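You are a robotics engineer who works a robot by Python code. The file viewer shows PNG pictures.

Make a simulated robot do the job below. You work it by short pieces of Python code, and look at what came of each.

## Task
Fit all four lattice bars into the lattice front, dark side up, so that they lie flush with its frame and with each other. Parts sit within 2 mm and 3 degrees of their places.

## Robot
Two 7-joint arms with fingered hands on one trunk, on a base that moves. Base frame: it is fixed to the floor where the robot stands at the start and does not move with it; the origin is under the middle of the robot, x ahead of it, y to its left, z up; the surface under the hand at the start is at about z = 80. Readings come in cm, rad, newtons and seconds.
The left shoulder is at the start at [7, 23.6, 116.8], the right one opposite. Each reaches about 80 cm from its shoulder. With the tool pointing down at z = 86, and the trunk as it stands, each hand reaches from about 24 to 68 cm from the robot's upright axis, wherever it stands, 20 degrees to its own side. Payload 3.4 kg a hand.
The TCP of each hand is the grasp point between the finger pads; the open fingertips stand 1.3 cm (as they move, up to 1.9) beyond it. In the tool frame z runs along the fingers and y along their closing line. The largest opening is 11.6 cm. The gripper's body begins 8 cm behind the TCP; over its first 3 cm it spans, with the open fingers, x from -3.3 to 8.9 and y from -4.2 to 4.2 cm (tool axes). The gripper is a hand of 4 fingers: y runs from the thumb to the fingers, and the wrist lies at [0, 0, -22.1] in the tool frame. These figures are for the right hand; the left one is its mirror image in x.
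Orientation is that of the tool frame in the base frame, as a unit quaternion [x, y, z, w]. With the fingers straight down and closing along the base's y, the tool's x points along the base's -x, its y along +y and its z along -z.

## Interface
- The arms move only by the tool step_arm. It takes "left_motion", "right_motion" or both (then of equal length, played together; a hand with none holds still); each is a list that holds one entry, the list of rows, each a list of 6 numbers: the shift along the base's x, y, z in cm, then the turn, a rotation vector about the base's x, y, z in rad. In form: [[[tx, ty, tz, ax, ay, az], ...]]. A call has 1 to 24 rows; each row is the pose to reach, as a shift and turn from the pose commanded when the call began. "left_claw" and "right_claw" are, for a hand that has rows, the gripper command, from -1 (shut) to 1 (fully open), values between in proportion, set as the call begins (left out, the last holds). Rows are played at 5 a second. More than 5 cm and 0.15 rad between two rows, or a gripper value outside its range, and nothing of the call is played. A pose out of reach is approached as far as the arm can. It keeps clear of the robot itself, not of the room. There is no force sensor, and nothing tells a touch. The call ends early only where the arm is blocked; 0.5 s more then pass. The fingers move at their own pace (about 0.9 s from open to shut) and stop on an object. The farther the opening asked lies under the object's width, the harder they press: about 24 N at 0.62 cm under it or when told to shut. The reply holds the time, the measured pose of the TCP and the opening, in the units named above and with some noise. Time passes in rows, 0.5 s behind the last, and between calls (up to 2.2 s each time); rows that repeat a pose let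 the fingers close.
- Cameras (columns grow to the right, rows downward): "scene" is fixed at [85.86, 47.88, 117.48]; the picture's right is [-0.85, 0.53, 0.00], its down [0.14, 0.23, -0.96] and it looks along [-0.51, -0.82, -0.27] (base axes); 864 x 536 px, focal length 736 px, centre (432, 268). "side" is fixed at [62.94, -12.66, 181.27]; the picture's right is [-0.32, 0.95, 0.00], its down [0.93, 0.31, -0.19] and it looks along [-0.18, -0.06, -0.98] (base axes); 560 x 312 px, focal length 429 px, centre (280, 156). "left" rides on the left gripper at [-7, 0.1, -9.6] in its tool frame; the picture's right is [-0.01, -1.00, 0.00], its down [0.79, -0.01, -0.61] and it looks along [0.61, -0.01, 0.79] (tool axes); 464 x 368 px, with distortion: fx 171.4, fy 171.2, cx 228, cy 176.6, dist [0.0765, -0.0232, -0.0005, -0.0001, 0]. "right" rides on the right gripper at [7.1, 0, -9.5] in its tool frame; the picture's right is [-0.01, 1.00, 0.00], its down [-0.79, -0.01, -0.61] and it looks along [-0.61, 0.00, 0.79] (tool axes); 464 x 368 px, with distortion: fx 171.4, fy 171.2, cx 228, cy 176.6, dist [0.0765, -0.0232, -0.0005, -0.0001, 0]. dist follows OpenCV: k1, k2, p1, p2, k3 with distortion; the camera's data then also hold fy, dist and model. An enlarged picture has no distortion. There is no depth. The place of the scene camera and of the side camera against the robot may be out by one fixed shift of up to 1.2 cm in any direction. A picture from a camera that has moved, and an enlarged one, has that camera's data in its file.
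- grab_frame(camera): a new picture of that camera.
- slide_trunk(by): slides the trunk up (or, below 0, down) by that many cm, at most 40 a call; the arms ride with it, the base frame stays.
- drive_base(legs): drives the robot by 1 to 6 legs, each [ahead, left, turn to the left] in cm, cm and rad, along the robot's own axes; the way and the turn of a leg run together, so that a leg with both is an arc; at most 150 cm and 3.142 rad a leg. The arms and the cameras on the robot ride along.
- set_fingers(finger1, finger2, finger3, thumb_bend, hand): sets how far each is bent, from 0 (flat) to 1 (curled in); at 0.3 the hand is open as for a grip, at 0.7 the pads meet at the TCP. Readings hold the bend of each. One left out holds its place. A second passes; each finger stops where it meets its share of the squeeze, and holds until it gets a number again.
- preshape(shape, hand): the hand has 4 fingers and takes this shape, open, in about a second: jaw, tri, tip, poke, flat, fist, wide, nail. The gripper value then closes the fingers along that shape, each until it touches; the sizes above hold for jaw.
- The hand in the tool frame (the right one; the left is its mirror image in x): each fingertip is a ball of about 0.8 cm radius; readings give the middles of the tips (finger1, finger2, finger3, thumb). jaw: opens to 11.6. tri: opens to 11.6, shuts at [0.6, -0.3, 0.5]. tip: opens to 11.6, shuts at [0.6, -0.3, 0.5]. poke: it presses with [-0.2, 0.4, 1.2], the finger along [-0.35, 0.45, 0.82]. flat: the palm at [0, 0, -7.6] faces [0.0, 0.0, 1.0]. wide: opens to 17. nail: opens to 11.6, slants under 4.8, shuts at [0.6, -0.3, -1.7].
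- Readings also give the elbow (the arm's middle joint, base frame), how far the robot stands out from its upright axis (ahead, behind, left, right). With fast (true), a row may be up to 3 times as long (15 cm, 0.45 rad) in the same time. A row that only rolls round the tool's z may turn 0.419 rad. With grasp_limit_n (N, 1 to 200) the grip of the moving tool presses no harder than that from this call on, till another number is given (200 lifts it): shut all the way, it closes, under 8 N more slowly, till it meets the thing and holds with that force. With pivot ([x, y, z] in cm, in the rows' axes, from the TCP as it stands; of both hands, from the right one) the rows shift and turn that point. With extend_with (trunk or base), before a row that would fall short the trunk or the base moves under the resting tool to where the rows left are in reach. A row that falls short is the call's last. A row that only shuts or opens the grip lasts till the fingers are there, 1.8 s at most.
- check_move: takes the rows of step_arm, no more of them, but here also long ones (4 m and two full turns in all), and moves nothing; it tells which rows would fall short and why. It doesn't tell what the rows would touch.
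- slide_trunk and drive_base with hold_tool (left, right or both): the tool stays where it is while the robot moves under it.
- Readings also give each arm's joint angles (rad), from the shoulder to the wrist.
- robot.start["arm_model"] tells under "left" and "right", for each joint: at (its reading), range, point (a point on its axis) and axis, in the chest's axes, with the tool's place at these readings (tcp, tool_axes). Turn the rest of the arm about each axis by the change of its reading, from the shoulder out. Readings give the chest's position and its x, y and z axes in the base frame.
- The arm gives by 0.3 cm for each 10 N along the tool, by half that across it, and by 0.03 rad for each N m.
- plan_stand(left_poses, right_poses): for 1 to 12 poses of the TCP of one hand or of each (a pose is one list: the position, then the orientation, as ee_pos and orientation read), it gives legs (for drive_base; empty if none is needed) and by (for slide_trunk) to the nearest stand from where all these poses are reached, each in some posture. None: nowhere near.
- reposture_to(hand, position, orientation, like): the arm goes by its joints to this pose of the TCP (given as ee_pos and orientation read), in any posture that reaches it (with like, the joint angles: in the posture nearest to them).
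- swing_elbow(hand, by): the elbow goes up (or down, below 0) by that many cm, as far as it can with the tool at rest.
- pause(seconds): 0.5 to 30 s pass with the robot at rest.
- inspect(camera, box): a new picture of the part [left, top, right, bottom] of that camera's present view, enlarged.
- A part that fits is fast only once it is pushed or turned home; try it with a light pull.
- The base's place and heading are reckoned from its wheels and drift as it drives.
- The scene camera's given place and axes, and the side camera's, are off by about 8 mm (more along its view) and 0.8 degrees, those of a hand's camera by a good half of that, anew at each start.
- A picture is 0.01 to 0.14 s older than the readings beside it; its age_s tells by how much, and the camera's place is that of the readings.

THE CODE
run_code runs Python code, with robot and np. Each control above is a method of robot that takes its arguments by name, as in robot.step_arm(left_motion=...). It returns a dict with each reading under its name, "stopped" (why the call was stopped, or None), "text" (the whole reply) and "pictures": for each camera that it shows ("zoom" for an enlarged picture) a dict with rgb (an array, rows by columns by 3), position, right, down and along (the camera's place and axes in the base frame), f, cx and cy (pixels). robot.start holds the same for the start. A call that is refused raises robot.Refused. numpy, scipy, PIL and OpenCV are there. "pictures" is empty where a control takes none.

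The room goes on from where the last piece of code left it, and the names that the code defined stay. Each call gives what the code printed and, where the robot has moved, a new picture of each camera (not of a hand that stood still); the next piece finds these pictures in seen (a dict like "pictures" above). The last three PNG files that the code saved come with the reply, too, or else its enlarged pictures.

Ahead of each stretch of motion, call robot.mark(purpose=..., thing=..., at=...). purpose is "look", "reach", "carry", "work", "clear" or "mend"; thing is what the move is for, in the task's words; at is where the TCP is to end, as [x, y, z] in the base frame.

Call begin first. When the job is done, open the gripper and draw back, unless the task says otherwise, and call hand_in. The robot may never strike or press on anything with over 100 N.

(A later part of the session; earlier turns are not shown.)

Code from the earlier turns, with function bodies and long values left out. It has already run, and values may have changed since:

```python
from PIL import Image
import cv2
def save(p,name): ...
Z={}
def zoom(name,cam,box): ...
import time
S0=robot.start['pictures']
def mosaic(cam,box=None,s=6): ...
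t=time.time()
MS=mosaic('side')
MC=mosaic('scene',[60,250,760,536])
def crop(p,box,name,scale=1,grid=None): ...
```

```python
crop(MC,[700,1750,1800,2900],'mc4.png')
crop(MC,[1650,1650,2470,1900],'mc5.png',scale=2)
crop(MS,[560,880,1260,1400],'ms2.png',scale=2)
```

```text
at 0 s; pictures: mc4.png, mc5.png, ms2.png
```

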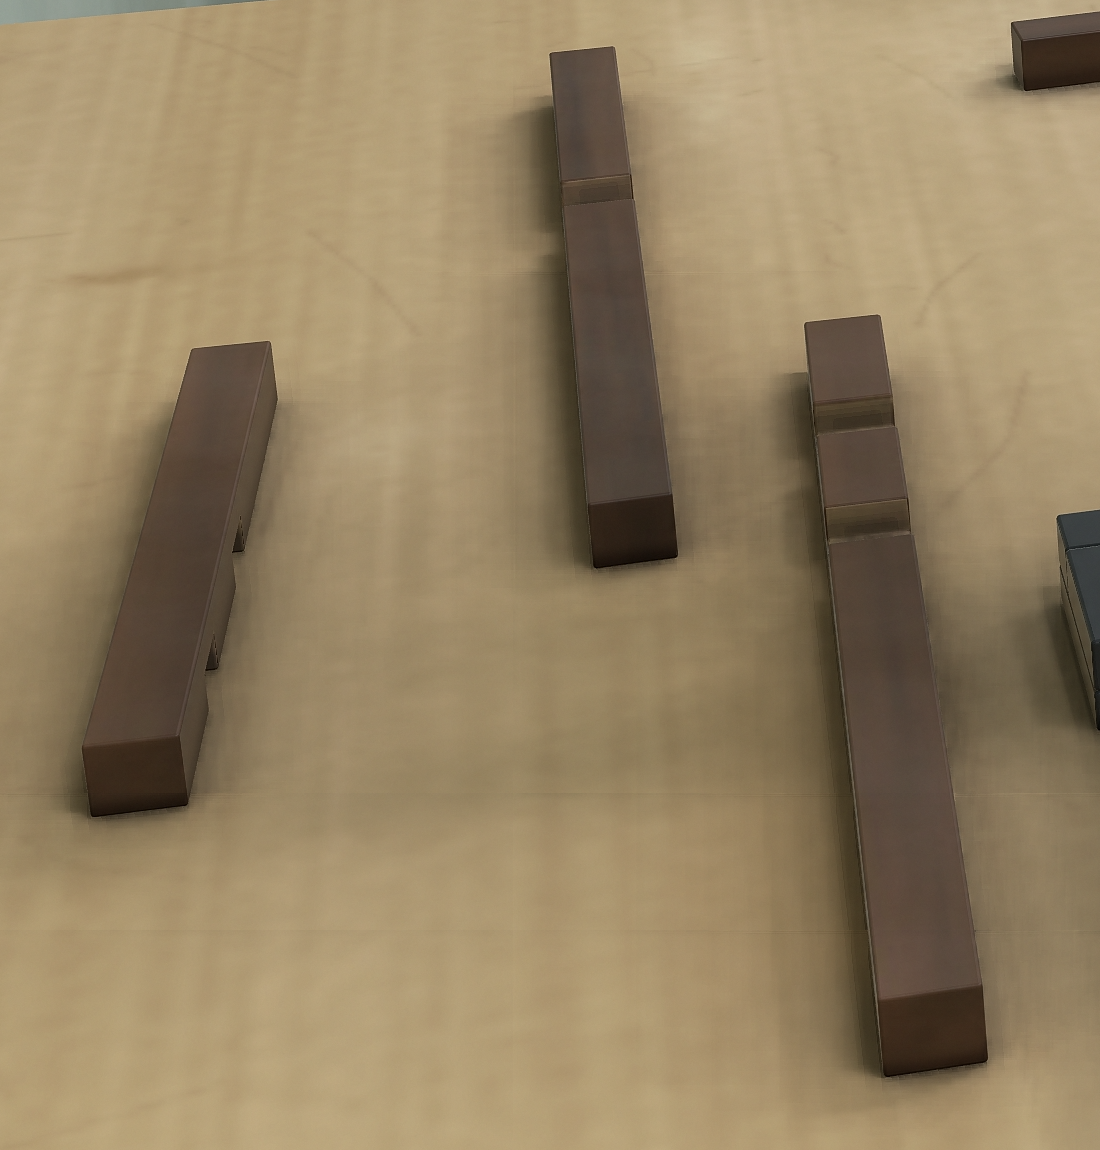

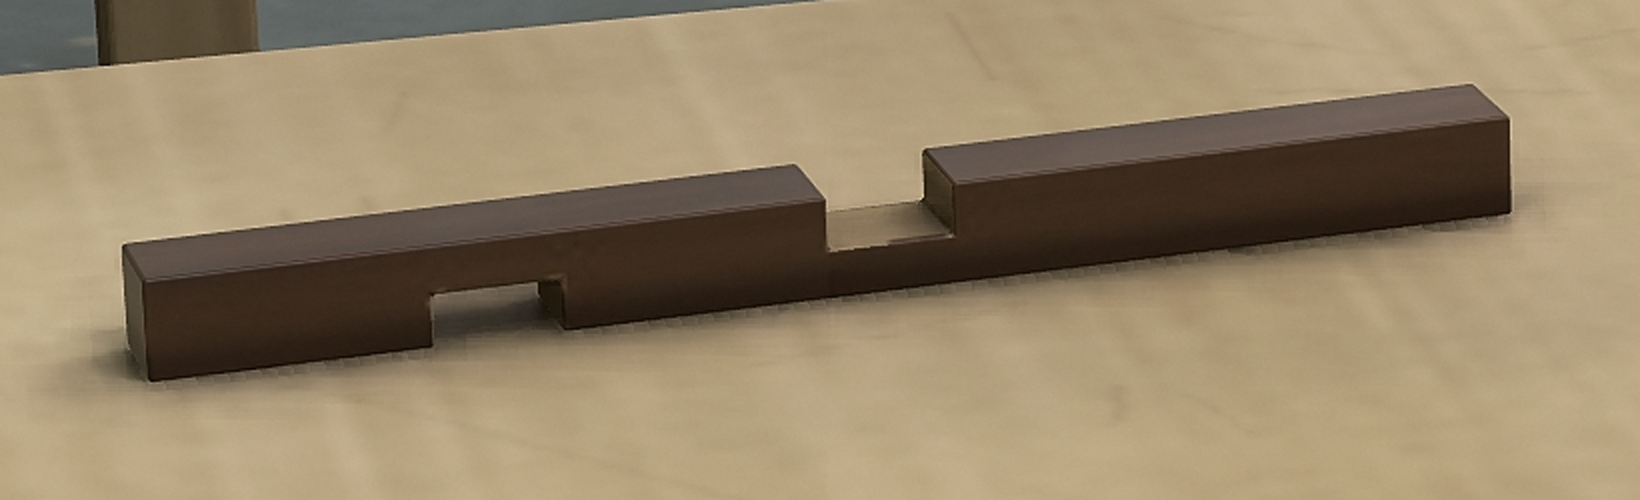

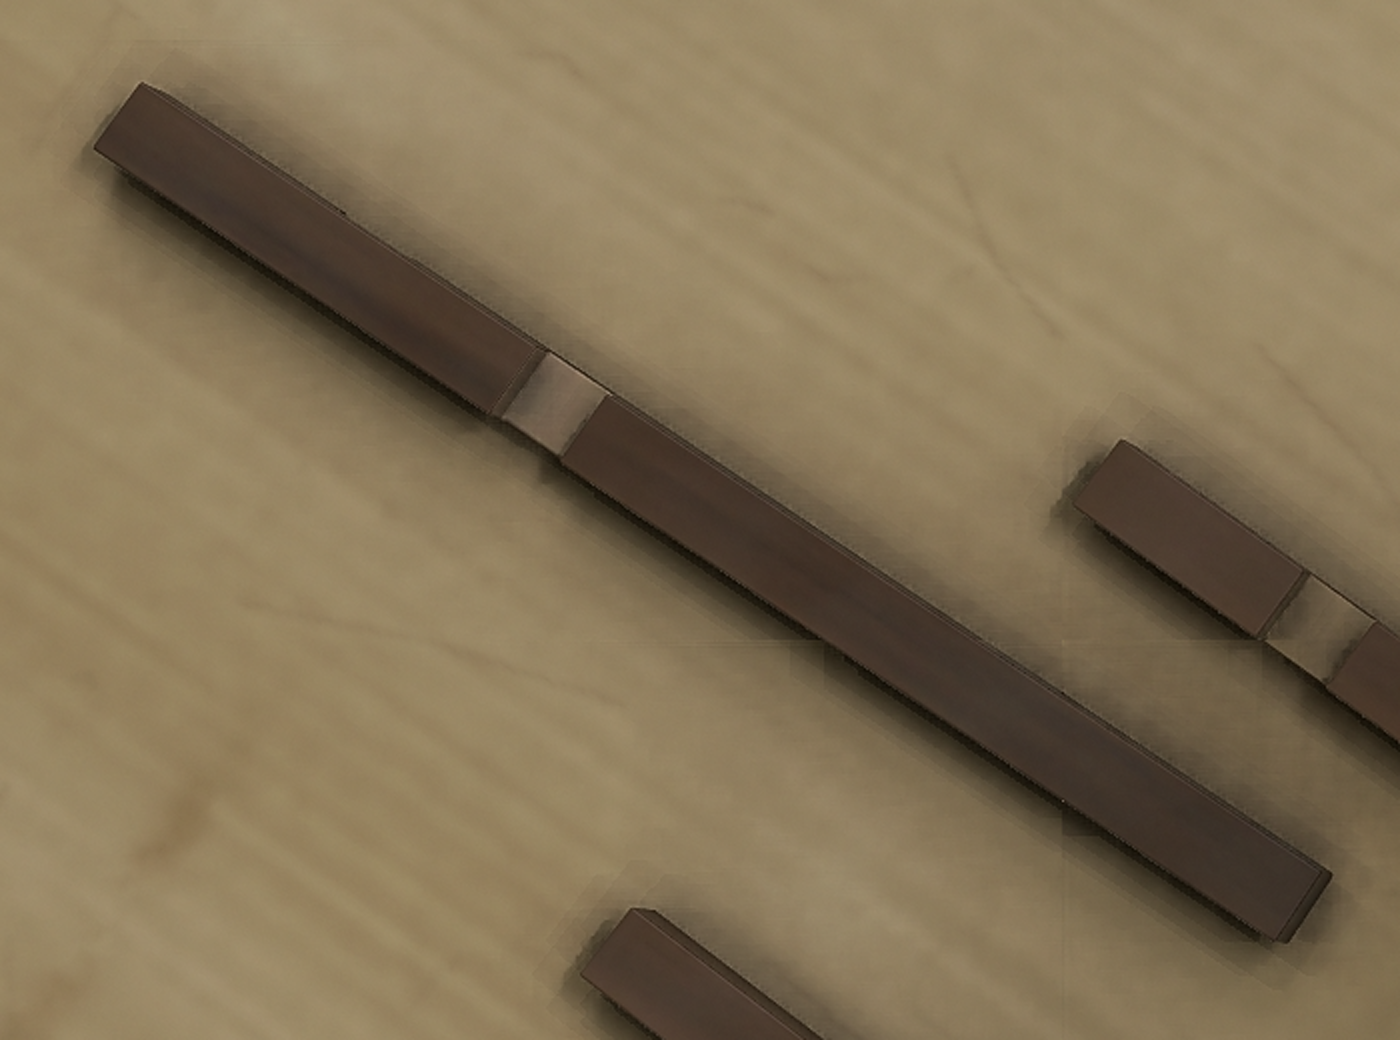

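```python
from scipy.optimize import least_squares
from scipy.spatial.transform import Rotation as Rot
def camR(p):
    R=np.array([p['right'],p['down'],p['along']],float).T
    U,_,V=np.linalg.svd(R); return U@V
def proj(p,X,R=None,C=None):
    if R is None: R=camR(p)
    if C is None: C=np.array(p['position'])
    Y=(np.atleast_2d(X)-C)@R
    x=Y[:,0]/Y[:,2]; y=Y[:,1]/Y[:,2]
    if 'dist' in p:
        k1,k2,p1,p2,k3=p['dist']; r2=x*x+y*y; d=1+k1*r2+k2*r2**2+k3*r2**3
        x,y=x*d+2*p1*x*y+p2*(r2+2*x*x), y*d+p1*(r2+2*y*y)+2*p2*x*y
    return np.c_[p['f']*x+p['cx'],p.get('fy',p['f'])*y+p['cy']]
def ray(p,uv,R=None):
    if R is None: R=camR(p)
    d=R@np.array([(uv[0]-p['cx'])/p['f'],(uv[1]-p['cy'])/p.get('fy',p['f']),1.]); return d/np.linalg.norm(d)
def onz(p,uv,z,R=None,C=None):
    if C is None: C=np.array(p['position'])
    d=ray(p,uv,R); return C+d*(z-C[2])/d[2]
P0=dict(zt=80,h=1.3,w=1.6,Ll=29,Ls=19,fx=47,fy=10,fth=1.3,fz=82.5,fd=1.3,Uo=17.5,Vo=12.5,Ui=13.5,Vi=8.5,pd=1,pw=1.7,nw=1.7,
  p1=-4.5,p2=0.5,q1=3,q2=9,
  Ax=68,Ay=-17,Ath=1.3,Bx=70,By=-38,Bth=1.3,Cx=42,Cy=-47,Cth=0.,Dx=78,Dy=-29,Dth=1.3,
  A1=-9,A2=-3,B1=-9,B2=-3,C1=0,C2=4.5,D1=0,D2=4.5)
def barpt(P,b,s,t,top):
    L=P['Ll'] if b in 'AB' else P['Ls']
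    if s in(-1,1): sv=s*L/2
    else: sv=P[b+str(s[0])]+s[1]*P['nw']/2
    th=P[b+'th']; tv=t*P['w']/2
    return np.array([P[b+'x']+sv*np.cos(th)-tv*np.sin(th),P[b+'y']+sv*np.sin(th)+tv*np.cos(th),P['zt']+top*P['h']])
def fr(P,u,v,z=0):
    th=P['fth']; return np.array([P['fx']+u*np.cos(th)+v*np.sin(th),P['fy']+u*np.sin(th)-v*np.cos(th),P['fz']+z])
def pt(P,k):
    if k[0] in 'ABCD': return barpt(P,*k)
    if k[0]=='O': return fr(P,k[1]*P['Uo'],k[2]*P['Vo'])
    if k[0]=='I': return fr(P,k[1]*P['Ui'],k[2]*P['Vi'],-k[3]*P['fd'])
    if k[0]=='P': # rail sign, idx, side, back, bottom
        return fr(P,k[1]*(P['Ui']+k[4]*P['pd']),P['p%d'%k[2]]+k[3]*P['pw']/2,-k[5]*P['fd'])
    if k[0]=='Q':
        return fr(P,P['q%d'%k[2]]+k[3]*P['pw']/2,k[1]*(P['Vi']+k[4]*P['pd']),-k[5]*P['fd'])
OBS=[]
def add(cam,off,sc,lst):
    for k,uv in lst: OBS.append((cam,k,np.array(off)+(np.array(uv)+0.5)/sc))
add('side',(1350,550),1,[(('O',-1,-1),(481,135)),(('O',-1,1),(120,659)),(('O',1,1),(906,1193)),(('O',1,-1),(1248,629)),
 (('I',-1,-1,0),(509,274)),(('I',-1,1,0),(269,630)),(('I',1,1,0),(870,1034)),(('I',1,-1,0),(1101,658)),
 (('P',-1,1,-1,0,0),(468,338)),(('P',-1,1,1,0,0),(444,370)),(('P',-1,1,-1,1,0),(451,322)),(('P',-1,1,1,1,0),(427,357)),
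 (('P',-1,2,-1,0,0),(392,448)),(('P',-1,2,1,0,0),(368,482)),(('P',-1,2,-1,1,0),(375,432)),(('P',-1,2,1,1,0),(351,468)),
 (('P',1,1,1,0,0),(1040,760)),(('P',1,1,-1,1,0),(1083,735)),(('P',1,1,1,1,0),(1061,771)),
 (('P',1,2,-1,0,0),(990,838)),(('P',1,2,1,0,0),(966,877)),(('P',1,2,-1,1,0),(1011,851)),(('P',1,2,1,1,0),(987,889)),
 (('Q',-1,1,-1,0,0),(862,503)),(('Q',-1,1,1,0,0),(899,527)),(('Q',-1,1,-1,1,0),(875,484)),(('Q',-1,1,1,1,0),(912,509)),(('Q',-1,2,-1,0,0),(979,578)),(('Q',-1,2,-1,1,0),(992,560)),
 (('Q',1,1,-1,0,0),(627,873)),(('Q',1,1,1,0,0),(664,898)),(('Q',1,1,-1,1,0),(614,891)),(('Q',1,1,1,1,0),(652,916)),
 (('Q',1,2,-1,0,0),(746,953)),(('Q',1,2,1,0,0),(783,978)),(('Q',1,2,-1,1,0),(734,971)),(('Q',1,2,1,1,0),(772,997))])
add('scene',(1750,2000),1,[(('O',-1,1),(103,225)),(('I',-1,1,0),(355,285)),(('O',-1,-1),(1327,70)),(('I',-1,-1,0),(1214,172)),(('I',-1,-1,1),(1212,239)),
 (('P',-1,2,1,0,0),(719,236)),(('P',-1,2,-1,0,0),(806,224)),(('P',-1,2,1,0,1),(722,305)),(('P',-1,2,-1,0,1),(809,293)),
 (('P',-1,1,1,0,0),(987,200)),(('P',-1,1,-1,0,0),(1071,190)),(('P',-1,1,1,0,1),(987,269)),(('P',-1,1,-1,0,1),(1072,257))])
add('scene',(2900,2400),1,[(('I',1,-1,0),(780,534)),(('O',1,-1),(1214,650)),
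 (('Q',-1,1,-1,0,0),(438,168)),(('Q',-1,1,-1,0,1),(434,246)),(('Q',-1,1,1,0,0),(486,219)),(('Q',-1,1,1,0,1),(482,300)),
 (('Q',-1,2,-1,0,0),(595,335)),(('Q',-1,2,-1,0,1),(590,418)),(('Q',-1,2,1,0,0),(650,394)),(('Q',-1,2,1,0,1),(645,482)),
 (('P',1,1,-1,0,0),(591,571)),(('P',1,1,-1,1,0),(624,605)),(('P',1,1,1,0,0),(477,593)),(('P',1,1,1,1,0),(505,628)),
 (('P',1,2,-1,0,0),(230,640)),(('P',1,2,-1,1,0),(258,676)),(('P',1,2,1,0,0),(110,663)),(('P',1,2,1,1,0),(135,700))])
add('scene',(1900,2600),1,[(('I',1,1,0),(598,560)),(('Q',1,1,-1,0,0),(405,135)),(('Q',1,1,-1,1,0),(351,144)),(('Q',1,1,1,0,0),(433,194)),(('Q',1,1,1,1,0),(376,202)),
 (('Q',1,2,-1,0,0),(492,328)),(('Q',1,2,-1,1,0),(434,338)),(('Q',1,2,1,0,0),(525,397)),(('Q',1,2,1,1,0),(463,406))])
add('side',(550,300),1,[(('A',-1,1,1),(569,800)),(('A',-1,-1,1),(545,833)),(('A',1,1,1),(1166,1229)),(('A',1,-1,1),(1143,1264)),
 (('D',-1,1,1),(326,1034)),(('D',-1,-1,1),(300,1067)),(('D',1,-1,1),(680,1358)),
 (('D',(1,-1),1,0),(490,1155)),(('D',(1,1),1,0),(526,1181)),(('D',(2,-1),1,0),(598,1236)),(('D',(2,1),1,0),(634,1264)),
 (('C',-1,-1,1),(502,63)),(('C',-1,1,1),(533,82)),(('C',1,-1,1),(256,437)),(('C',1,1,1),(288,457)),(('C',-1,1,0),(542,94)),(('C',1,1,0),(299,463)),
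 (('C',(1,-1),-1,1),(401,217)),(('C',(1,-1),1,1),(433,237)),(('C',(1,1),-1,1),(378,253)),(('C',(1,1),1,1),(409,273)),(('C',(2,-1),1,0),(372,352)),(('C',(2,1),1,0),(348,388))])
add('side',(560,880),2,[(('B',-1,1,1),(141,82)),(('B',-1,-1,1),(93,149)),(('B',1,1,1),(1323,866)),(('B',1,-1,1),(1275,939)),(('B',1,1,0),(1333,875)),(('B',1,-1,0),(1287,944)),
 (('B',(2,-1),1,1),(541,348)),(('B',(2,-1),-1,1),(491,415)),(('B',(2,1),1,1),(607,396)),(('B',(2,1),-1,1),(561,459)),(('B',(1,-1),1,0),(346,213)),(('B',(1,1),1,0),(413,258)),
 (('A',(1,-1),1,1),(1304,569)),(('A',(1,-1),-1,1),(1256,636))])
add('scene',(700,1750),1,[(('A',-1,-1,1),(805,322)),(('A',-1,1,1),(880,315)),(('A',1,-1,1),(877,998)),(('A',1,1,1),(982,986)),(('A',1,-1,0),(884,1077)),(('A',1,1,0),(988,1062)),
 (('A',(1,-1),-1,1),(814,404)),(('A',(1,-1),1,1),(891,396)),(('A',(1,1),-1,1),(819,434)),(('A',(1,1),1,1),(897,426)),
 (('A',(2,-1),-1,1),(826,507)),(('A',(2,-1),1,1),(906,498)),(('A',(2,1),-1,1),(830,544)),(('A',(2,1),1,1),(914,535)),
 (('B',-1,-1,1),(549,53)),(('B',-1,1,1),(615,46)),(('B',1,-1,1),(588,503)),(('B',1,1,1),(672,493)),(('B',1,-1,0),(594,569)),(('B',1,1,0),(678,557)),
 (('B',(2,-1),-1,1),(561,181)),(('B',(2,-1),1,1),(630,174)),(('B',(2,1),-1,1),(564,206)),(('B',(2,1),1,1),(634,199)),
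 (('D',-1,-1,1),(191,349)),(('D',-1,1,1),(270,341)),(('D',1,-1,1),(82,747)),(('D',1,1,1),(180,736)),(('D',1,-1,0),(91,817)),(('D',1,1,0),(188,805)),(('D',-1,1,0),(278,400)),
 (('D',(1,-1),1,0),(244,551)),(('D',(1,1),1,0),(235,592)),(('D',(2,-1),1,0),(218,669)),(('D',(2,1),1,0),(208,712))])
add('scene',(1650,1650),2,[(('C',1,-1,1),(122,245)),(('C',1,1,1),(143,281)),(('C',1,1,0),(148,381)),(('C',-1,-1,1),(1472,84)),(('C',-1,1,1),(1509,118)),(('C',-1,1,0),(1511,212)),
 (('C',(1,1),-1,1),(796,164)),(('C',(1,1),1,1),(825,200)),(('C',(1,-1),-1,1),(924,149)),(('C',(1,-1),1,1),(955,183)),(('C',(2,1),1,0),(432,346)),(('C',(2,-1),1,0),(566,329))])
M={'side':MS,'scene':MC}
keys=list(P0)
def unpack(x):
    P=dict(zip(keys,x)); c=x[len(keys):]
    cams={}
    for i,n in enumerate(['side','scene']):
        e=c[6*i:6*i+6]
        cams[n]=(Rot.from_rotvec(e[3:]).as_matrix()@camR(M[n]),M[n]['position']+e[:3]+c[12:15])
    return P,cams,c
def res(x):
    P,cams,c=unpack(x)
    r=[(proj(M[n],pt(P,k),*cams[n])[0]-uv)/1.5 for n,k,uv in OBS]
    pr=np.r_[c[0:3]/0.5,c[3:6]/0.008,c[6:9]/0.5,c[9:12]/0.008,c[12:15]/0.6,(P['zt']-80)/0.5]
    return np.r_[np.concatenate(r),pr]
x0=np.r_[[P0[k] for k in keys],np.zeros(15)]
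sol=least_squares(res,x0,loss='soft_l1')
P,CAM,c=unpack(sol.x)
print({k:round(v,3) for k,v in P.items()}); print(c.round(4))
r=res(sol.x)[:2*len(OBS)].reshape(-1,2)*1.5
print(np.sqrt((r**2).mean()))
for o,e in zip(OBS,r):
    if np.abs(e).max()>3: print(o[:2],e.round(1))
```

```text
{'zt': np.float64(80.046), 'h': np.float64(1.357), 'w': np.float64(1.571), 'Ll': np.float64(28.382), 'Ls': np.float64(18.312), 'fx': np.float64(50.272), 'fy': np.float64(-3.693), 'fth': np.float64(1.305), 'fz': np.float64(83.177), 'fd': np.float64(1.403), 'Uo': np.float64(17.407), 'Vo': np.float64(12.377), 'Ui': np.float64(13.395), 'Vi': np.float64(8.368), 'pd': np.float64(0.842), 'pw': np.float64(1.691), 'nw': np.float64(1.733), 'p1': np.float64(-4.634), 'p2': np.float64(0.611), 'q1': np.float64(3.626), 'q2': np.float64(8.861), 'Ax': np.float64(62.645), 'Ay': np.float64(-24.926), 'Ath': np.float64(1.284), 'Bx': np.float64(61.709), 'By': np.float64(-45.633), 'Bth': np.float64(1.322), 'Cx': np.float64(39.444), 'Cy': np.float64(-52.946), 'Cth': np.float64(-0.197), 'Dx': np.float64(72.78), 'Dy': np.float64(-35.431), 'Dth': np.float64(1.27), 'A1': np.float64(-8.852), 'A2': np.float64(-3.611), 'B1': np.float64(-8.953), 'B2': np.float64(-3.604), 'C1': np.float64(-0.615), 'C2': np.float64(4.626), 'D1': np.float64(-0.585), 'D2': np.float64(4.651)}
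[-0.0976 -0.4012 -0.3998 -0.0047 -0.0034  0.0019  0.0976  0.4012  0.3153
  0.0051 -0.0108 -0.0023 -0.     -0.     -0.0659]
0.8634132327846996
('side', ('P', -1, 1, -1, 0, 0)) [ 0. -4.]
('side', ('P', -1, 2, -1, 0, 0)) [ 1.2 -3.3]
('scene', ('D', (1, 1), 1, 0)) [ 0.3 -3. ]
at 0 s; pictures: none, as the robot has not moved
```

```python
zoom('f1','scene',[440,30,630,148])
zoom('f2','scene',[385,62,529,151])
zoom('f3','side',[175,0,275,56]);
```

```text
f1 {'f': 3344.7, 'cx': -35.9, 'cy': 1081.1, 'rgb': (536, 864, 3)}
f2 {'f': 4417.9, 'cx': 282.0, 'cy': 1237.0, 'rgb': (536, 864, 3)}
f3 {'f': 2388.0, 'cx': 586.4, 'cy': 869.1, 'rgb': (312, 560, 3)}
at 0 s; pictures: f1.png, f2.png, f3.png
```

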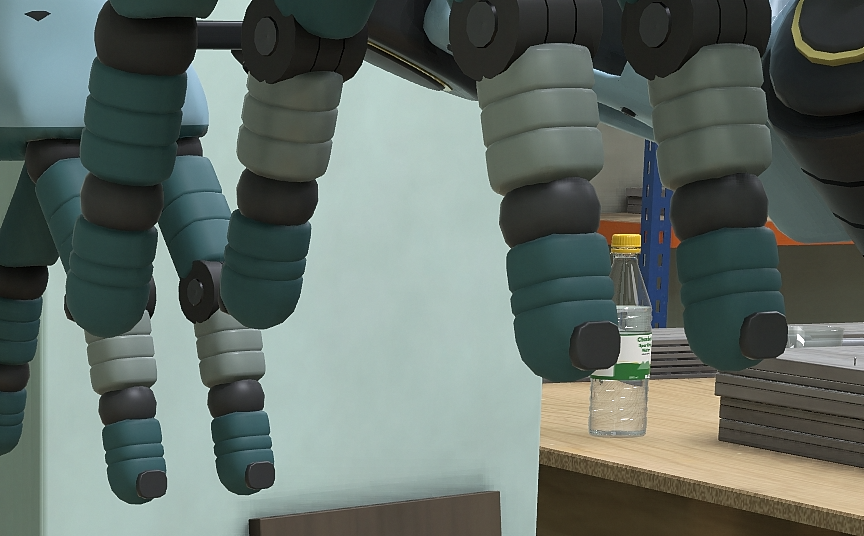

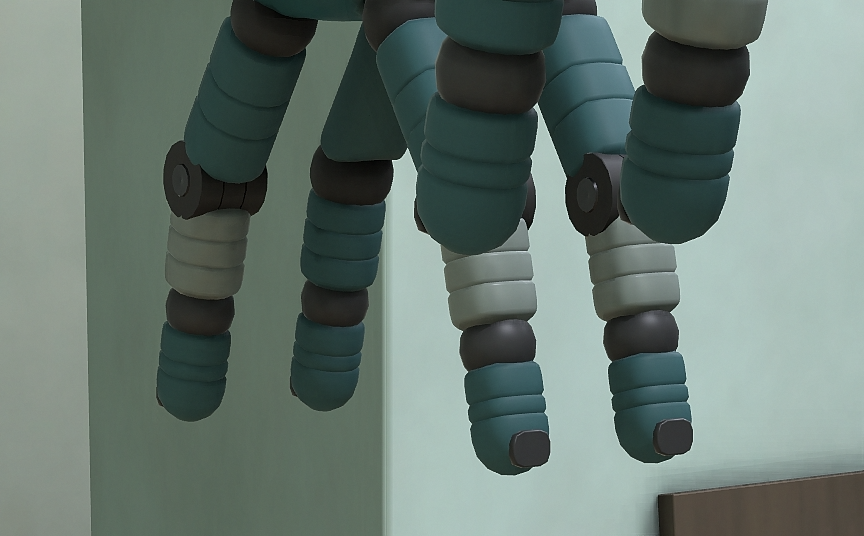

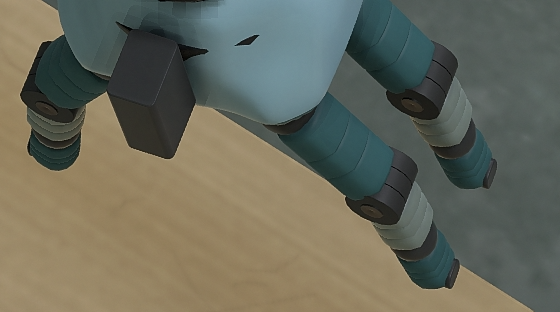

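```python
zoom('h1','right',[60,60,420,300])
zoom('h2','left',[110,0,400,200])
zoom('h3','right',[90,90,190,210]);
```

```text
h1 {'f': 232.6, 'cx': 217.2, 'cy': 182.4, 'rgb': (374, 464, 3)}
h2 {'f': 285.9, 'cx': 190.8, 'cy': 307.1, 'rgb': (374, 464, 3)}
h3 {'f': 542.4, 'cx': 500.9, 'cy': 268.5, 'rgb': (374, 464, 3)}
at 0 s; pictures: h1.png, h2.png, h3.png
```

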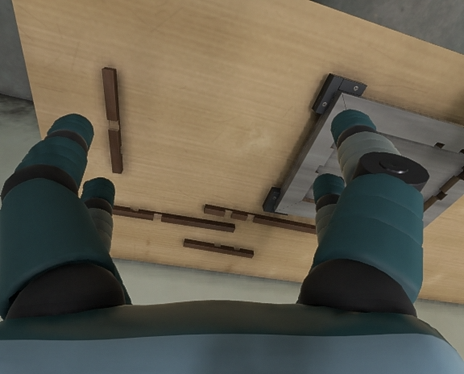

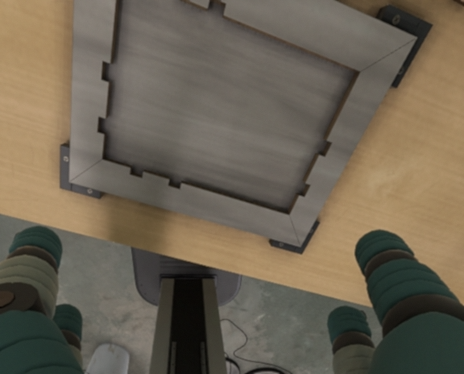

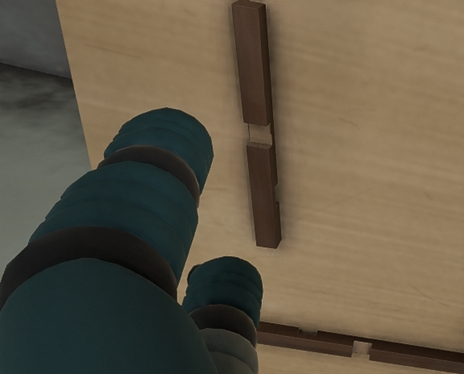

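```python
def tips(r,h):
    R=Rot.from_quat(r[h+'_orientation']).as_matrix()
    return np.array(r[h+'_ee_pos'])+np.array(r[h+'_fingertips'])@R.T
T0=np.r_[tips(robot.start,'left'),tips(robot.start,'right')]
print(T0.round(2))
def ov_tips(p,cam,T,name,rad=0.8,scale=2):
    im=cv2.resize(p['rgb'],None,fx=scale,fy=scale,interpolation=cv2.INTER_CUBIC)
    R,C=CAM[cam]
    for X in T:
        uv=proj(p,X,R,C)[0]*scale; d=(X-C)@R[:,2]
        if abs(uv).max()<1e4:
            cv2.circle(im,(int(uv[0]*16),int(uv[1]*16)),int(rad*p['f']/d*scale*16),(255,60,0),1,cv2.LINE_AA,4)
            print(name,(uv/scale).round(1),round(rad*p['f']/d,1))
    Image.fromarray(im).save(name)
ov_tips(Z['f1'],'scene',T0,'o1.png',scale=1.5); ov_tips(Z['f2'],'scene',T0[4:],'o2.png',scale=1.5)
im=dict(MS); 
def sub(p,box):
    d=dict(p); d['rgb']=p['rgb'][box[1]:box[3],box[0]:box[2]].copy(); d['cx']=p['cx']-box[0]; d['cy']=p['cy']-box[1]; return d
ov_tips(sub(MS,[1000,0,2750,1250]),'side',T0,'o3.png',scale=1)
```

```text
[[ 48.93   5.97 113.58]
 [ 45.18   5.97 113.46]
 [ 45.22  -7.26 113.5 ]
 [ 48.89  -7.2  113.44]
 [ 29.27 -28.97 106.99]
 [ 33.09 -28.98 106.98]
 [ 33.11 -42.12 106.97]
 [ 29.36 -42.22 107.08]]
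o1.png [520.8 351.1] 49.2
o1.png [690.8 348.1] 47.5
o1.png [223.3 306.6] 39.9
o1.png [ 72.6 317.3] 41.1
o1.png [221.4 482.4] 28.3
o1.png [109.6 492. ] 28.9
o1.png [-130.9  452.2] 25.9
o1.png [-29.9 440.9] 25.4
o2.png [621.8 446.2] 37.3
o2.png [474.2 458.9] 38.1
o2.png [156.5 406.3] 34.2
o2.png [290.  391.4] 33.5
o3.png [1554.2 1157.5] 30.6
o3.png [1589.6 1023.9] 30.2
o3.png [1109.9  869.2] 29.9
o3.png [1071.6  998.4] 30.1
o3.png [553.2 218.1] 25.9
o3.png [511.9 328. ] 26.1
o3.png [111.9 202.6] 25.8
o3.png [151.3  94.2] 25.6
at 0 s; pictures: o1.png, o2.png, o3.png
```

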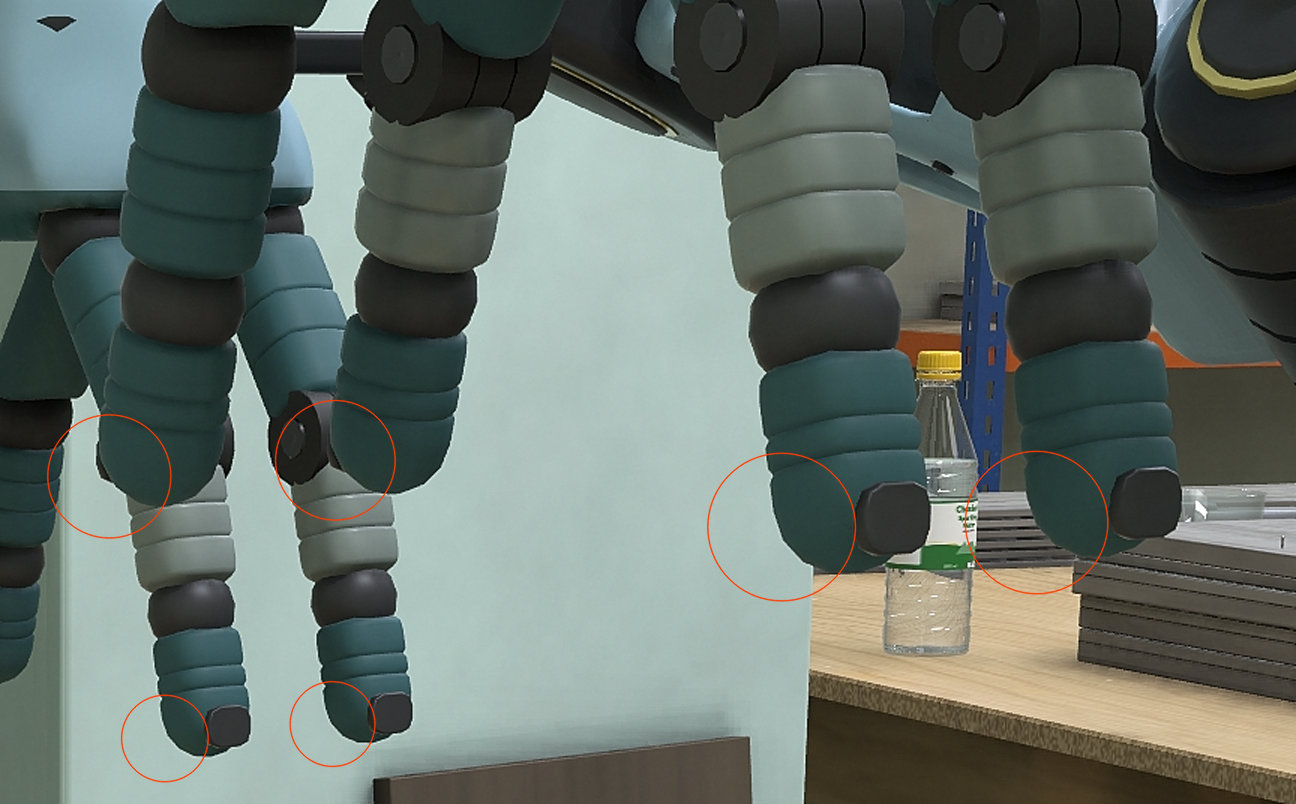

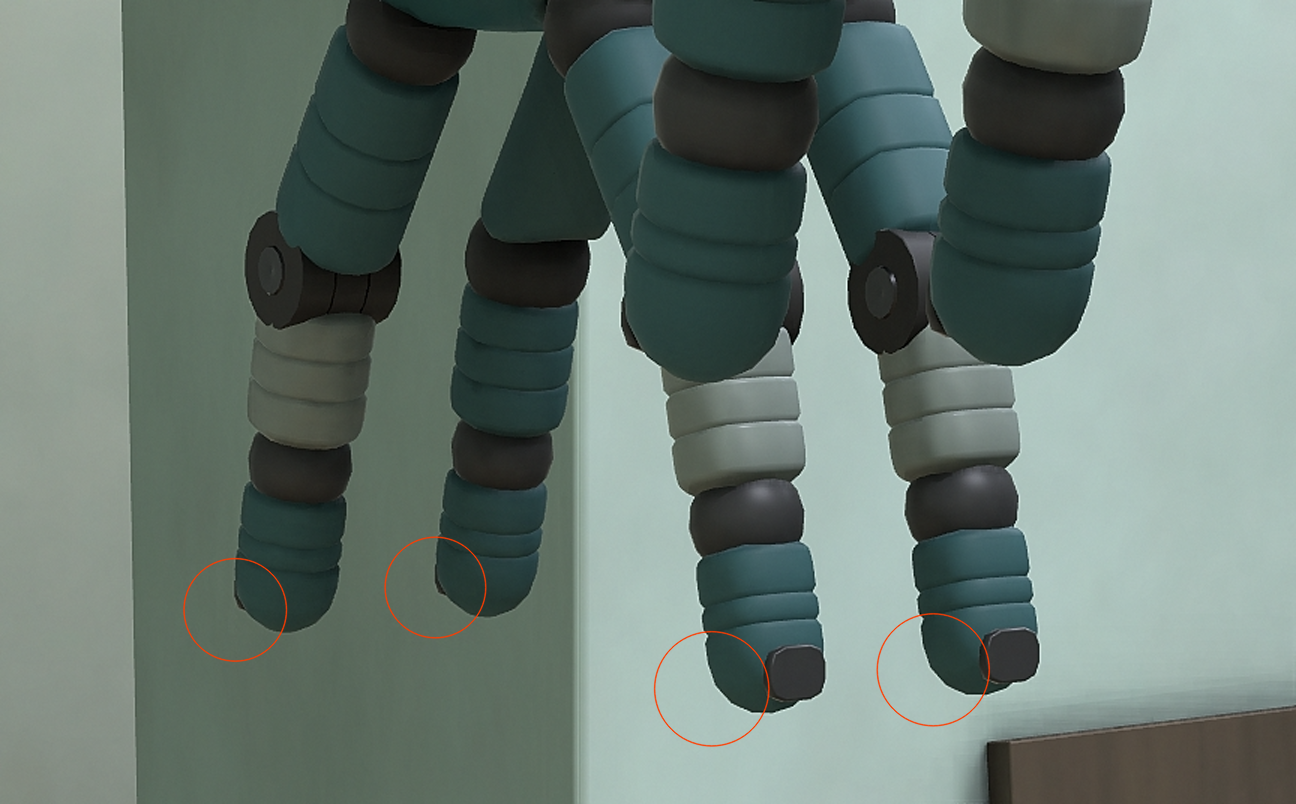

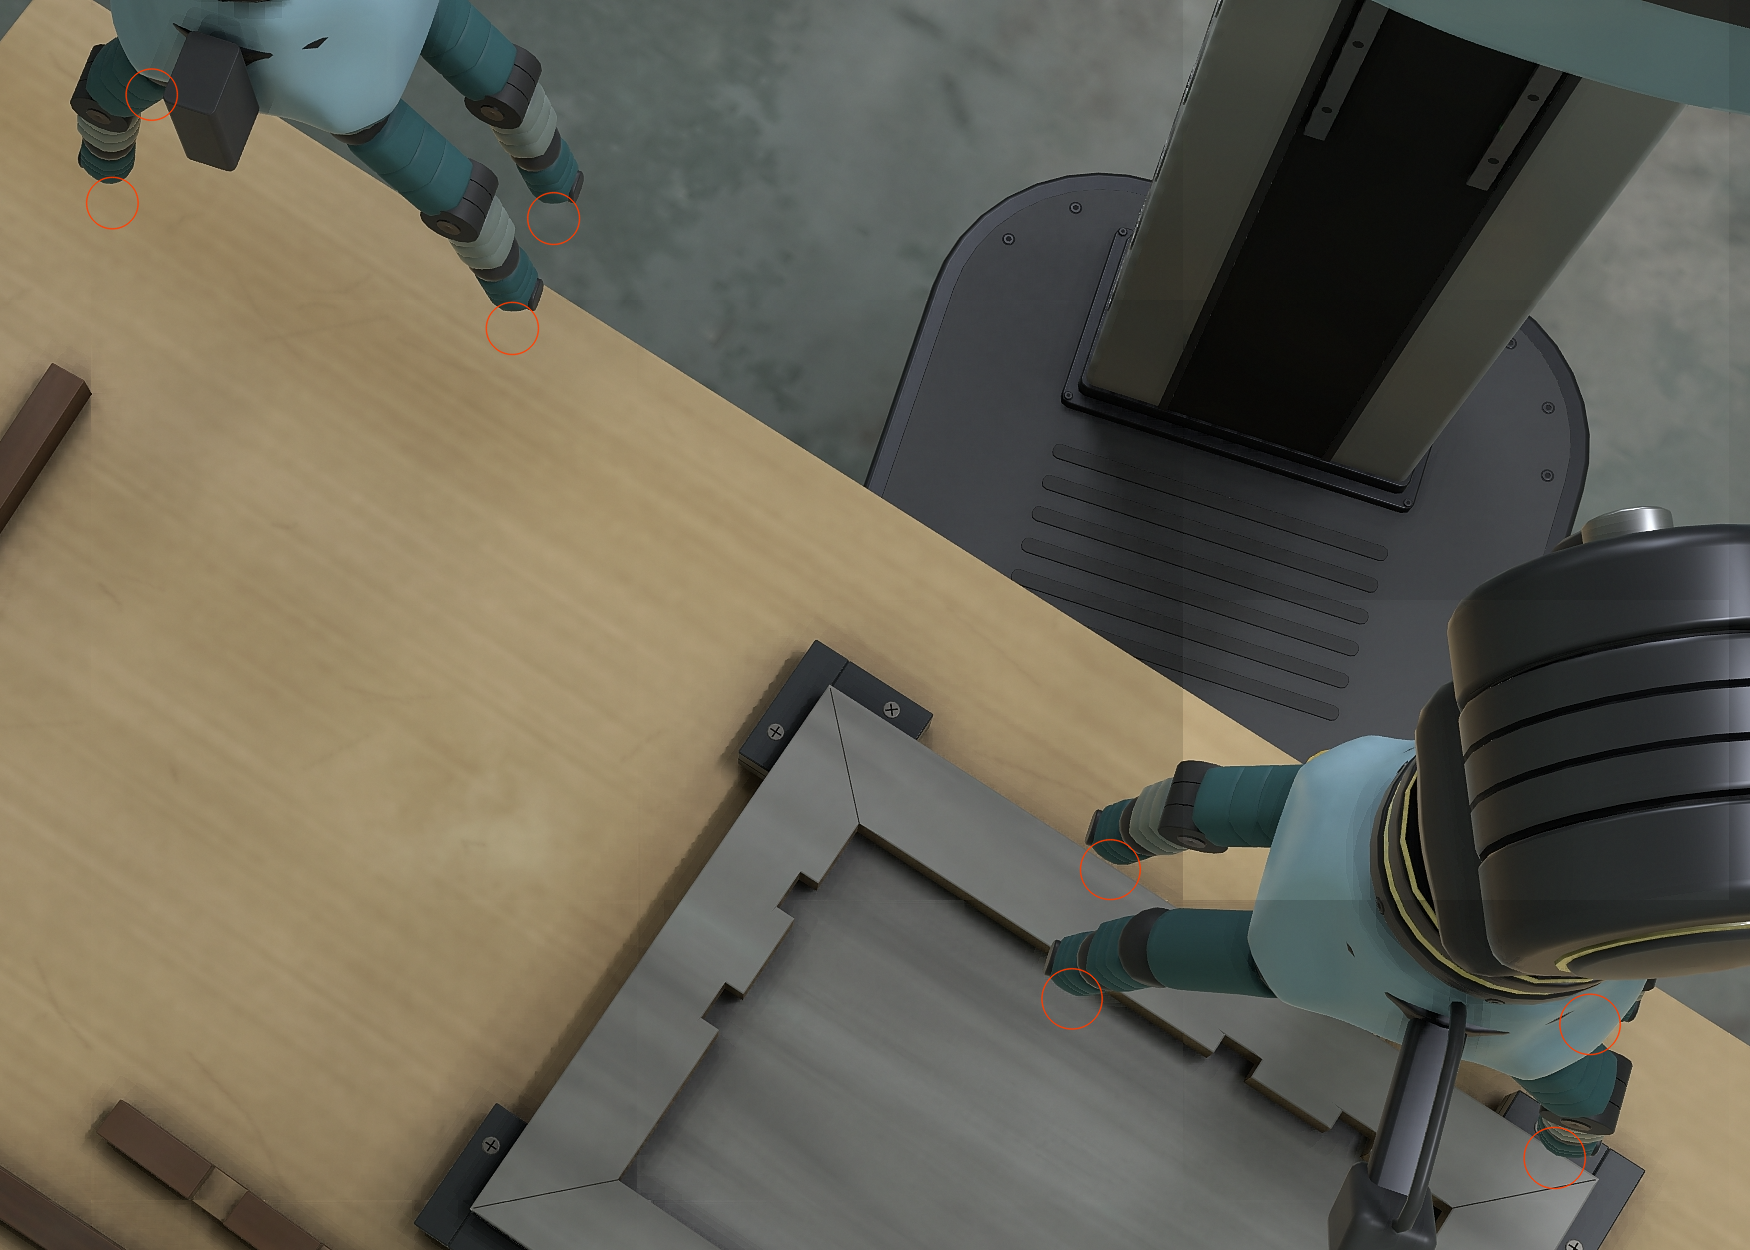

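```python
def toM(p,cam,uv):
    m=M[cam]; return np.array([(uv[0]-p['cx'])/p['f']*m['f']+m['cx'],(uv[1]-p['cy'])/p['f']*m['f']+m['cy']])
TOB=[]
for i,uv in [(0,(846,499)),(1,(1094,484)),(2,(390,433)),(3,(160,444))]: TOB.append(('scene',T0[i],toM(Z['f1'],'scene',np.array(uv)/1.5)))
for i,uv in [(4,(978,639)),(5,(763,656)),(6,(286,581)),(7,(487,567))]: TOB.append(('scene',T0[i],toM(Z['f2'],'scene',np.array(uv)/1.5)))
for i,uv in [(0,(1570,1127)),(2,(1120,835)),(3,(1080,965)),(4,(552,178)),(5,(511,285)),(6,(108,157))]: TOB.append(('side',T0[i],np.array(uv)+[1000,0.]))
def res2(x):
    P,cams,c=unpack(x)
    r=[(proj(M[n],X,*cams[n])[0]-uv)/4 for n,X,uv in TOB]
    return np.r_[res(x),np.concatenate(r)]
sol2=least_squares(res2,sol.x,loss='soft_l1')
P,CAM,c=unpack(sol2.x)
print({k:round(float(v),3) for k,v in P.items()}); print(c.round(4))
r=res2(sol2.x)
print(np.sqrt((r[:2*len(OBS)]**2).mean())*1.5); print((r[-2*len(TOB):].reshape(-1,2)*4).round(1))
cov=np.linalg.inv(sol2.jac.T@sol2.jac); print({k:round(float(np.sqrt(cov[i,i])),3) for i,k in enumerate(keys)})
# table edge
for uv in [(1000+545,285),(1000+1300,760),(1000+1750,1050),(1000+70,0)]:
    print(onz(MS,uv,P['zt'],*CAM['side']).round(1))
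for uv in [(1000+1090,385),(1000+1405,483),(1000+865,488),(1000+1585,450)]:
    print('base',onz(MS,uv,20,*CAM['side']).round(1))
```

```text
{'zt': 80.082, 'h': 1.341, 'w': 1.552, 'Ll': 28.032, 'Ls': 18.089, 'fx': 51.166, 'fy': -3.557, 'fth': 1.307, 'fz': 83.179, 'fd': 1.39, 'Uo': 17.206, 'Vo': 12.236, 'Ui': 13.238, 'Vi': 8.274, 'pd': 0.832, 'pw': 1.672, 'nw': 1.712, 'p1': -4.581, 'p2': 0.605, 'q1': 3.581, 'q2': 8.756, 'Ax': 63.455, 'Ay': -24.509, 'Ath': 1.286, 'Bx': 62.584, 'By': -44.968, 'Bth': 1.324, 'Cx': 40.611, 'Cy': -52.227, 'Cth': -0.195, 'Dx': 73.5, 'Dy': -34.87, 'Dth': 1.272, 'A1': -8.75, 'A2': -3.57, 'B1': -8.838, 'B2': -3.562, 'C1': -0.608, 'C2': 4.568, 'D1': -0.578, 'D2': 4.594}
[ 1.0790e-01 -2.0450e-01 -1.1928e+00 -2.9000e-03 -5.7000e-03  4.4000e-03
  1.0410e-01  1.2490e-01  2.6740e-01  5.4000e-03 -1.1000e-02  2.0000e-04
  3.4430e-01 -9.9400e-02 -3.8560e-01]
0.8653790135919734
[[-1.7 -7.4]
 [ 4.1  2.9]
 [-3.  -2.7]
 [ 0.7  1.2]
 [ 5.3  1.7]
 [ 1.   2.7]
 [-1.9  1.7]
 [-2.5 -3.6]
 [-1.7 -0.2]
 [-1.8 -1.3]
 [-1.  -0.5]
 [ 2.8 -1.7]
 [ 1.7  2.4]
 [-0.4  2.4]]
{'zt': 0.1, 'h': 0.014, 'w': 0.011, 'Ll': 0.085, 'Ls': 0.055, 'fx': 0.072, 'fy': 0.069, 'fth': 0.002, 'fz': 0.09, 'fd': 0.014, 'Uo': 0.051, 'Vo': 0.038, 'Ui': 0.038, 'Vi': 0.025, 'pd': 0.011, 'pw': 0.011, 'nw': 0.022, 'p1': 0.017, 'p2': 0.011, 'q1': 0.018, 'q2': 0.028, 'Ax': 0.086, 'Ay': 0.085, 'Ath': 0.002, 'Bx': 0.085, 'By': 0.125, 'Bth': 0.002, 'Cx': 0.087, 'Cy': 0.134, 'Cth': 0.003, 'Dx': 0.104, 'Dy': 0.11, 'Dth': 0.002, 'A1': 0.05, 'A2': 0.047, 'B1': 0.06, 'B2': 0.039, 'C1': 0.023, 'C2': 0.032, 'D1': 0.049, 'D2': 0.041}
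[ 21.4 -33.7  80.1]
[30.8  1.6 80.1]
[36.4 21.5 80.1]
[ 15.6 -57.1  80.1]
base [-8.9 -9.8 20. ]
base [-9.  11.7 20. ]
base [  2.7 -21.6  20. ]
base [-14.9  22.2  20. ]
at 0 s; pictures: none, as the robot has not moved
```

```python
def Rpsi(psi):
    c,s=np.cos(psi),np.sin(psi)
    return np.array([[c,s,0],[s,-c,0],[0,0,-1.]])
def qpsi(psi): return Rot.from_matrix(Rpsi(psi)).as_quat()
poses=[]
G={'A':P['Ath']-np.pi,'B':P['Bth']-np.pi,'C':P['Cth'],'D':P['Dth']-np.pi}
for b in 'ABCD': poses.append([P[b+'x'],P[b+'y'],81.8,*qpsi(G[b])])
for (u,v),psi in [((0,P['p1']),P['fth']),((0,P['p2']),P['fth']),((P['q2'],0),P['fth']+np.pi/2),((P['q1'],0),P['fth']-np.pi/2)]:
    poses.append([*fr(P,u,v,0.4),*qpsi(psi)])
poses=[[float(a) for a in p] for p in poses]
print(np.round(poses,2))
r=robot.plan_stand(right_poses=poses); print(r['text'])
pp=[list(p) for p in poses]; pp[3][0]+=3
r=robot.plan_stand(right_poses=pp); print(r['text'])
# chest underside
for uv in [(688,178),(760,200),(860,212)]:
    d=ray(S0['scene'],uv,CAM['scene'][0]); C=CAM['scene'][1]
    print([ (C+d*(x-C[0])/d[0]).round(1) for x in (8,12,16)])
```

```text
[[ 63.46 -24.51  81.8   -0.6    0.8    0.     0.  ]
 [ 62.58 -44.97  81.8   -0.61   0.79   0.     0.  ]
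 [ 40.61 -52.23  81.8    1.    -0.1    0.     0.  ]
 [ 73.5  -34.87  81.8   -0.59   0.8    0.     0.  ]
 [ 46.74  -2.36  83.58   0.79   0.61   0.     0.  ]
 [ 51.75  -3.71  83.58   0.79   0.61   0.     0.  ]
 [ 53.45   4.9   83.58   0.13   0.99   0.     0.  ]
 [ 52.1   -0.1   83.58   0.99  -0.13   0.     0.  ]]
legs: [[22.5, -7.5, 0.0]]
by: 0.0
legs: [[30.0, 0.0, 0.0]]
by: 0.0
[array([  8. , -15.4, 101.1]), array([ 12. , -12.2, 101.9]), array([ 16. ,  -8.9, 102.8])]
[array([  8. ,  -4.7, 100. ]), array([ 12. ,  -2.1, 100.8]), array([ 16. ,   0.6, 101.7])]
[array([  8. ,   7. , 100.6]), array([ 12. ,   9.1, 101.5]), array([ 16. ,  11.2, 102.3])]
at 0 s; pictures: scene, side
```

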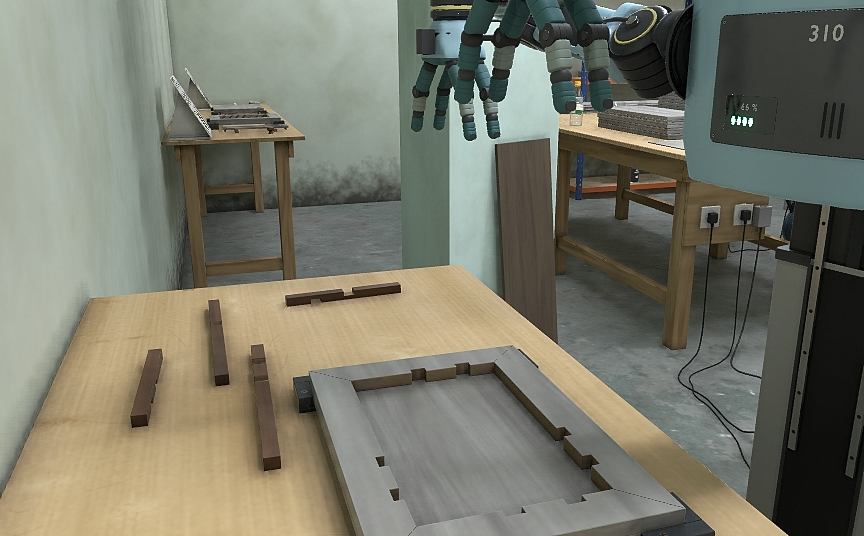

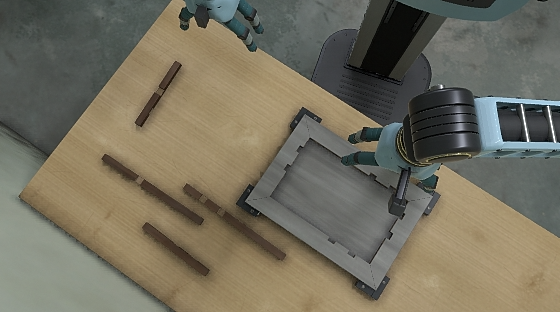

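```python
AM=robot.start['arm_model']
def fk(h,q,chest=np.array([0.27,-0.24,116.84]),CR=np.eye(3),allp=False):
    m=AM[h]; R=np.eye(3); t=np.zeros(3); pts=[]
    for i in range(7):
        p=np.array(m['point'][i]); a=np.array(m['axis'][i]); a=a/np.linalg.norm(a)
        pts.append(chest+CR@(R@p+t))
        Ri=Rot.from_rotvec(a*(q[i]-m['at'][i])).as_matrix()
        t=R@(p-Ri@p)+t; R=R@Ri
    X=chest+CR@(R@np.array(m['tcp'])+t); RR=CR@R@np.array(m['tool_axes']).T
    return (X,RR,np.array(pts)) if allp else (X,RR)
def ik(h,X,Rt,q0,chest,w=0.02):
    lo,hi=np.array(AM[h]['range']).T
    q=np.array(q0,float)
    for it in range(2):
        qq=q.copy()
        f=lambda q:np.r_[(fk(h,q,chest)[0]-X),20*Rot.from_matrix(fk(h,q,chest)[1]@Rt.T).as_rotvec(),w*(q-qq)]
        s=least_squares(f,np.clip(q,lo+1e-3,hi-1e-3),bounds=(lo,hi)); q=s.x
    return q,np.linalg.norm(s.fun[:6])
q0=np.array(robot.start['right_joint angles'])
seq=[('gA',[P['Ax'],P['Ay'],81.8],P['Ath']-np.pi),('pA',fr(P,0,P['p1'],.4),P['fth']),
('gC',[P['Cx'],P['Cy'],81.8],P['Cth']),('pC',fr(P,P['q2'],0,.4),P['fth']-1.5*np.pi),
('gB',[P['Bx'],P['By'],81.8],P['Bth']-np.pi),('pB',fr(P,0,P['p2'],.4),P['fth']),
('gD',[P['Dx'],P['Dy'],81.8],P['Dth']-np.pi),('pD',fr(P,P['q1'],0,.4),P['fth']-np.pi/2)]
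for dx,dy in [(15,-3),(18,-5)]:
    ch=np.array([0.27+dx,-0.24+dy,116.84]); q=q0.copy(); X=np.array([31.22+dx,-35.59+dy,107.5]); ps=-np.pi
    print(dx,dy)
    for n,Xt,pt_ in seq:
        for k in np.linspace(0,1,9)[1:]:
            q,e=ik('right',X+(np.array(Xt)-X)*k,Rpsi(ps+(pt_-ps)*k),q,ch)
        X=np.array(Xt);ps=pt_
        print(n,q.round(2),round(e,2),fk('right',q,ch,allp=True)[2][3].round(0))
```

```text
15 -3
gA [ 0.83  0.73 -0.98  1.65 -2.1   1.64  1.02] 0.0 [ 39. -43. 103.]
pA [ 1.1   0.33 -1.53  1.98 -2.02  1.64 -1.25] 0.0 [ 46. -33. 105.]
gC [ 0.98  1.96 -1.58  2.08 -1.66  0.97 -1.23] 0.0 [ 16. -53. 121.]
pC [ 0.7  -0.1  -1.04  1.51 -2.56  1.93  3.  ] 0.0 [ 41. -21.  97.]
gB [ 0.66  1.08 -0.76  1.49 -1.94  1.51  0.5 ] 0.0 [ 33. -50. 107.]
pB [ 1.01  0.35 -1.38  1.86 -2.08  1.7  -1.45] 0.0 [ 45. -33. 103.]
gD [ 0.97  0.55 -0.81  0.97 -2.21  1.6   0.52] 0.0 [ 43. -39. 105.]
pD [ 0.9   0.19 -1.27  1.74 -2.21  1.8   0.07] 0.0 [ 44. -29. 101.]
18 -5
gA [ 0.78  0.75 -1.    1.78 -2.11  1.66  1.13] 0.0 [ 41. -46. 103.]
pA [ 1.1   0.25 -1.58  2.01 -2.03  1.65 -1.14] 0.0 [ 49. -33. 105.]
gC [ 1.85  2.24 -2.19  2.21 -1.95  1.37 -1.31] 0.0 [ 11. -52. 111.]
pC [ 0.59 -0.19 -1.02  1.54 -2.7   1.99  3.  ] 0.0 [ 41. -21.  96.]
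gB [ 0.49  1.13 -0.62  1.67 -1.96  1.52  0.59] 0.0 [ 33. -53. 106.]
pB [ 0.95  0.28 -1.37  1.9  -2.13  1.75 -1.37] 0.0 [ 47. -34. 102.]
gD [ 0.82  0.58 -0.68  1.22 -2.28  1.69  0.61] 0.0 [ 44. -42. 102.]
pD [ 0.82  0.11 -1.25  1.78 -2.29  1.86  0.12] 0.0 [ 46. -29.  99.]
at 0 s; pictures: none, as the robot has not moved
```

```python
robot.mark(purpose="reach",thing="long lattice bar with two top notches",at=[48.2,-35.6,107.5])
r=robot.drive_base(legs=[[17,0,0]]); print(r['text']); LAST=r
```

```text
time: 2.5
left_ee_pos: [64.06, -0.21, 114.1]
left_orientation: [-0.003, 1.0, 0.002, 0.0]
left_grip_width: 11.6
left_shape: jaw
left_bend: [0.3, 0.3, 0.3, 0.3]
left_fingertips: [[-1.89, 6.62, 0.44], [1.86, 6.62, 0.55], [1.82, -6.61, 0.48], [-1.85, -6.55, 0.55]]
left_joint angles: [1.838, 0.127, -1.3, 1.232, -1.41, 1.941, -0.4]
left_elbow: [49.97, 24.45, 124.69]
right_ee_pos: [48.4, -35.49, 107.59]
right_orientation: [-0.002, 1.0, 0.0, -0.003]
right_grip_width: 11.58
right_shape: jaw
right_bend: [0.3, 0.3, 0.3, 0.3]
right_fingertips: [[1.95, 6.62, 0.53], [-1.87, 6.61, 0.54], [-1.89, -6.53, 0.55], [1.86, -6.63, 0.44]]
right_joint angles: [0.745, 1.798, -0.34, 2.264, -1.168, 1.775, 2.185]
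right_elbow: [22.74, -50.29, 122.29]
trunk travel left (down, up): [-67.5, 26.5]
robot x, y, heading: [17.03, 0.1, 0.005]
stands out: [56.7, 26.3, 31.3, 57.8]
chest position: [17.05, -0.02, 116.95]
chest axes: [[1.0, 0.005, -0.0025], [-0.005, 1.0, 0.0015], [0.0025, -0.0015, 1.0]]
at 3 s; pictures: scene, right, left, side
```

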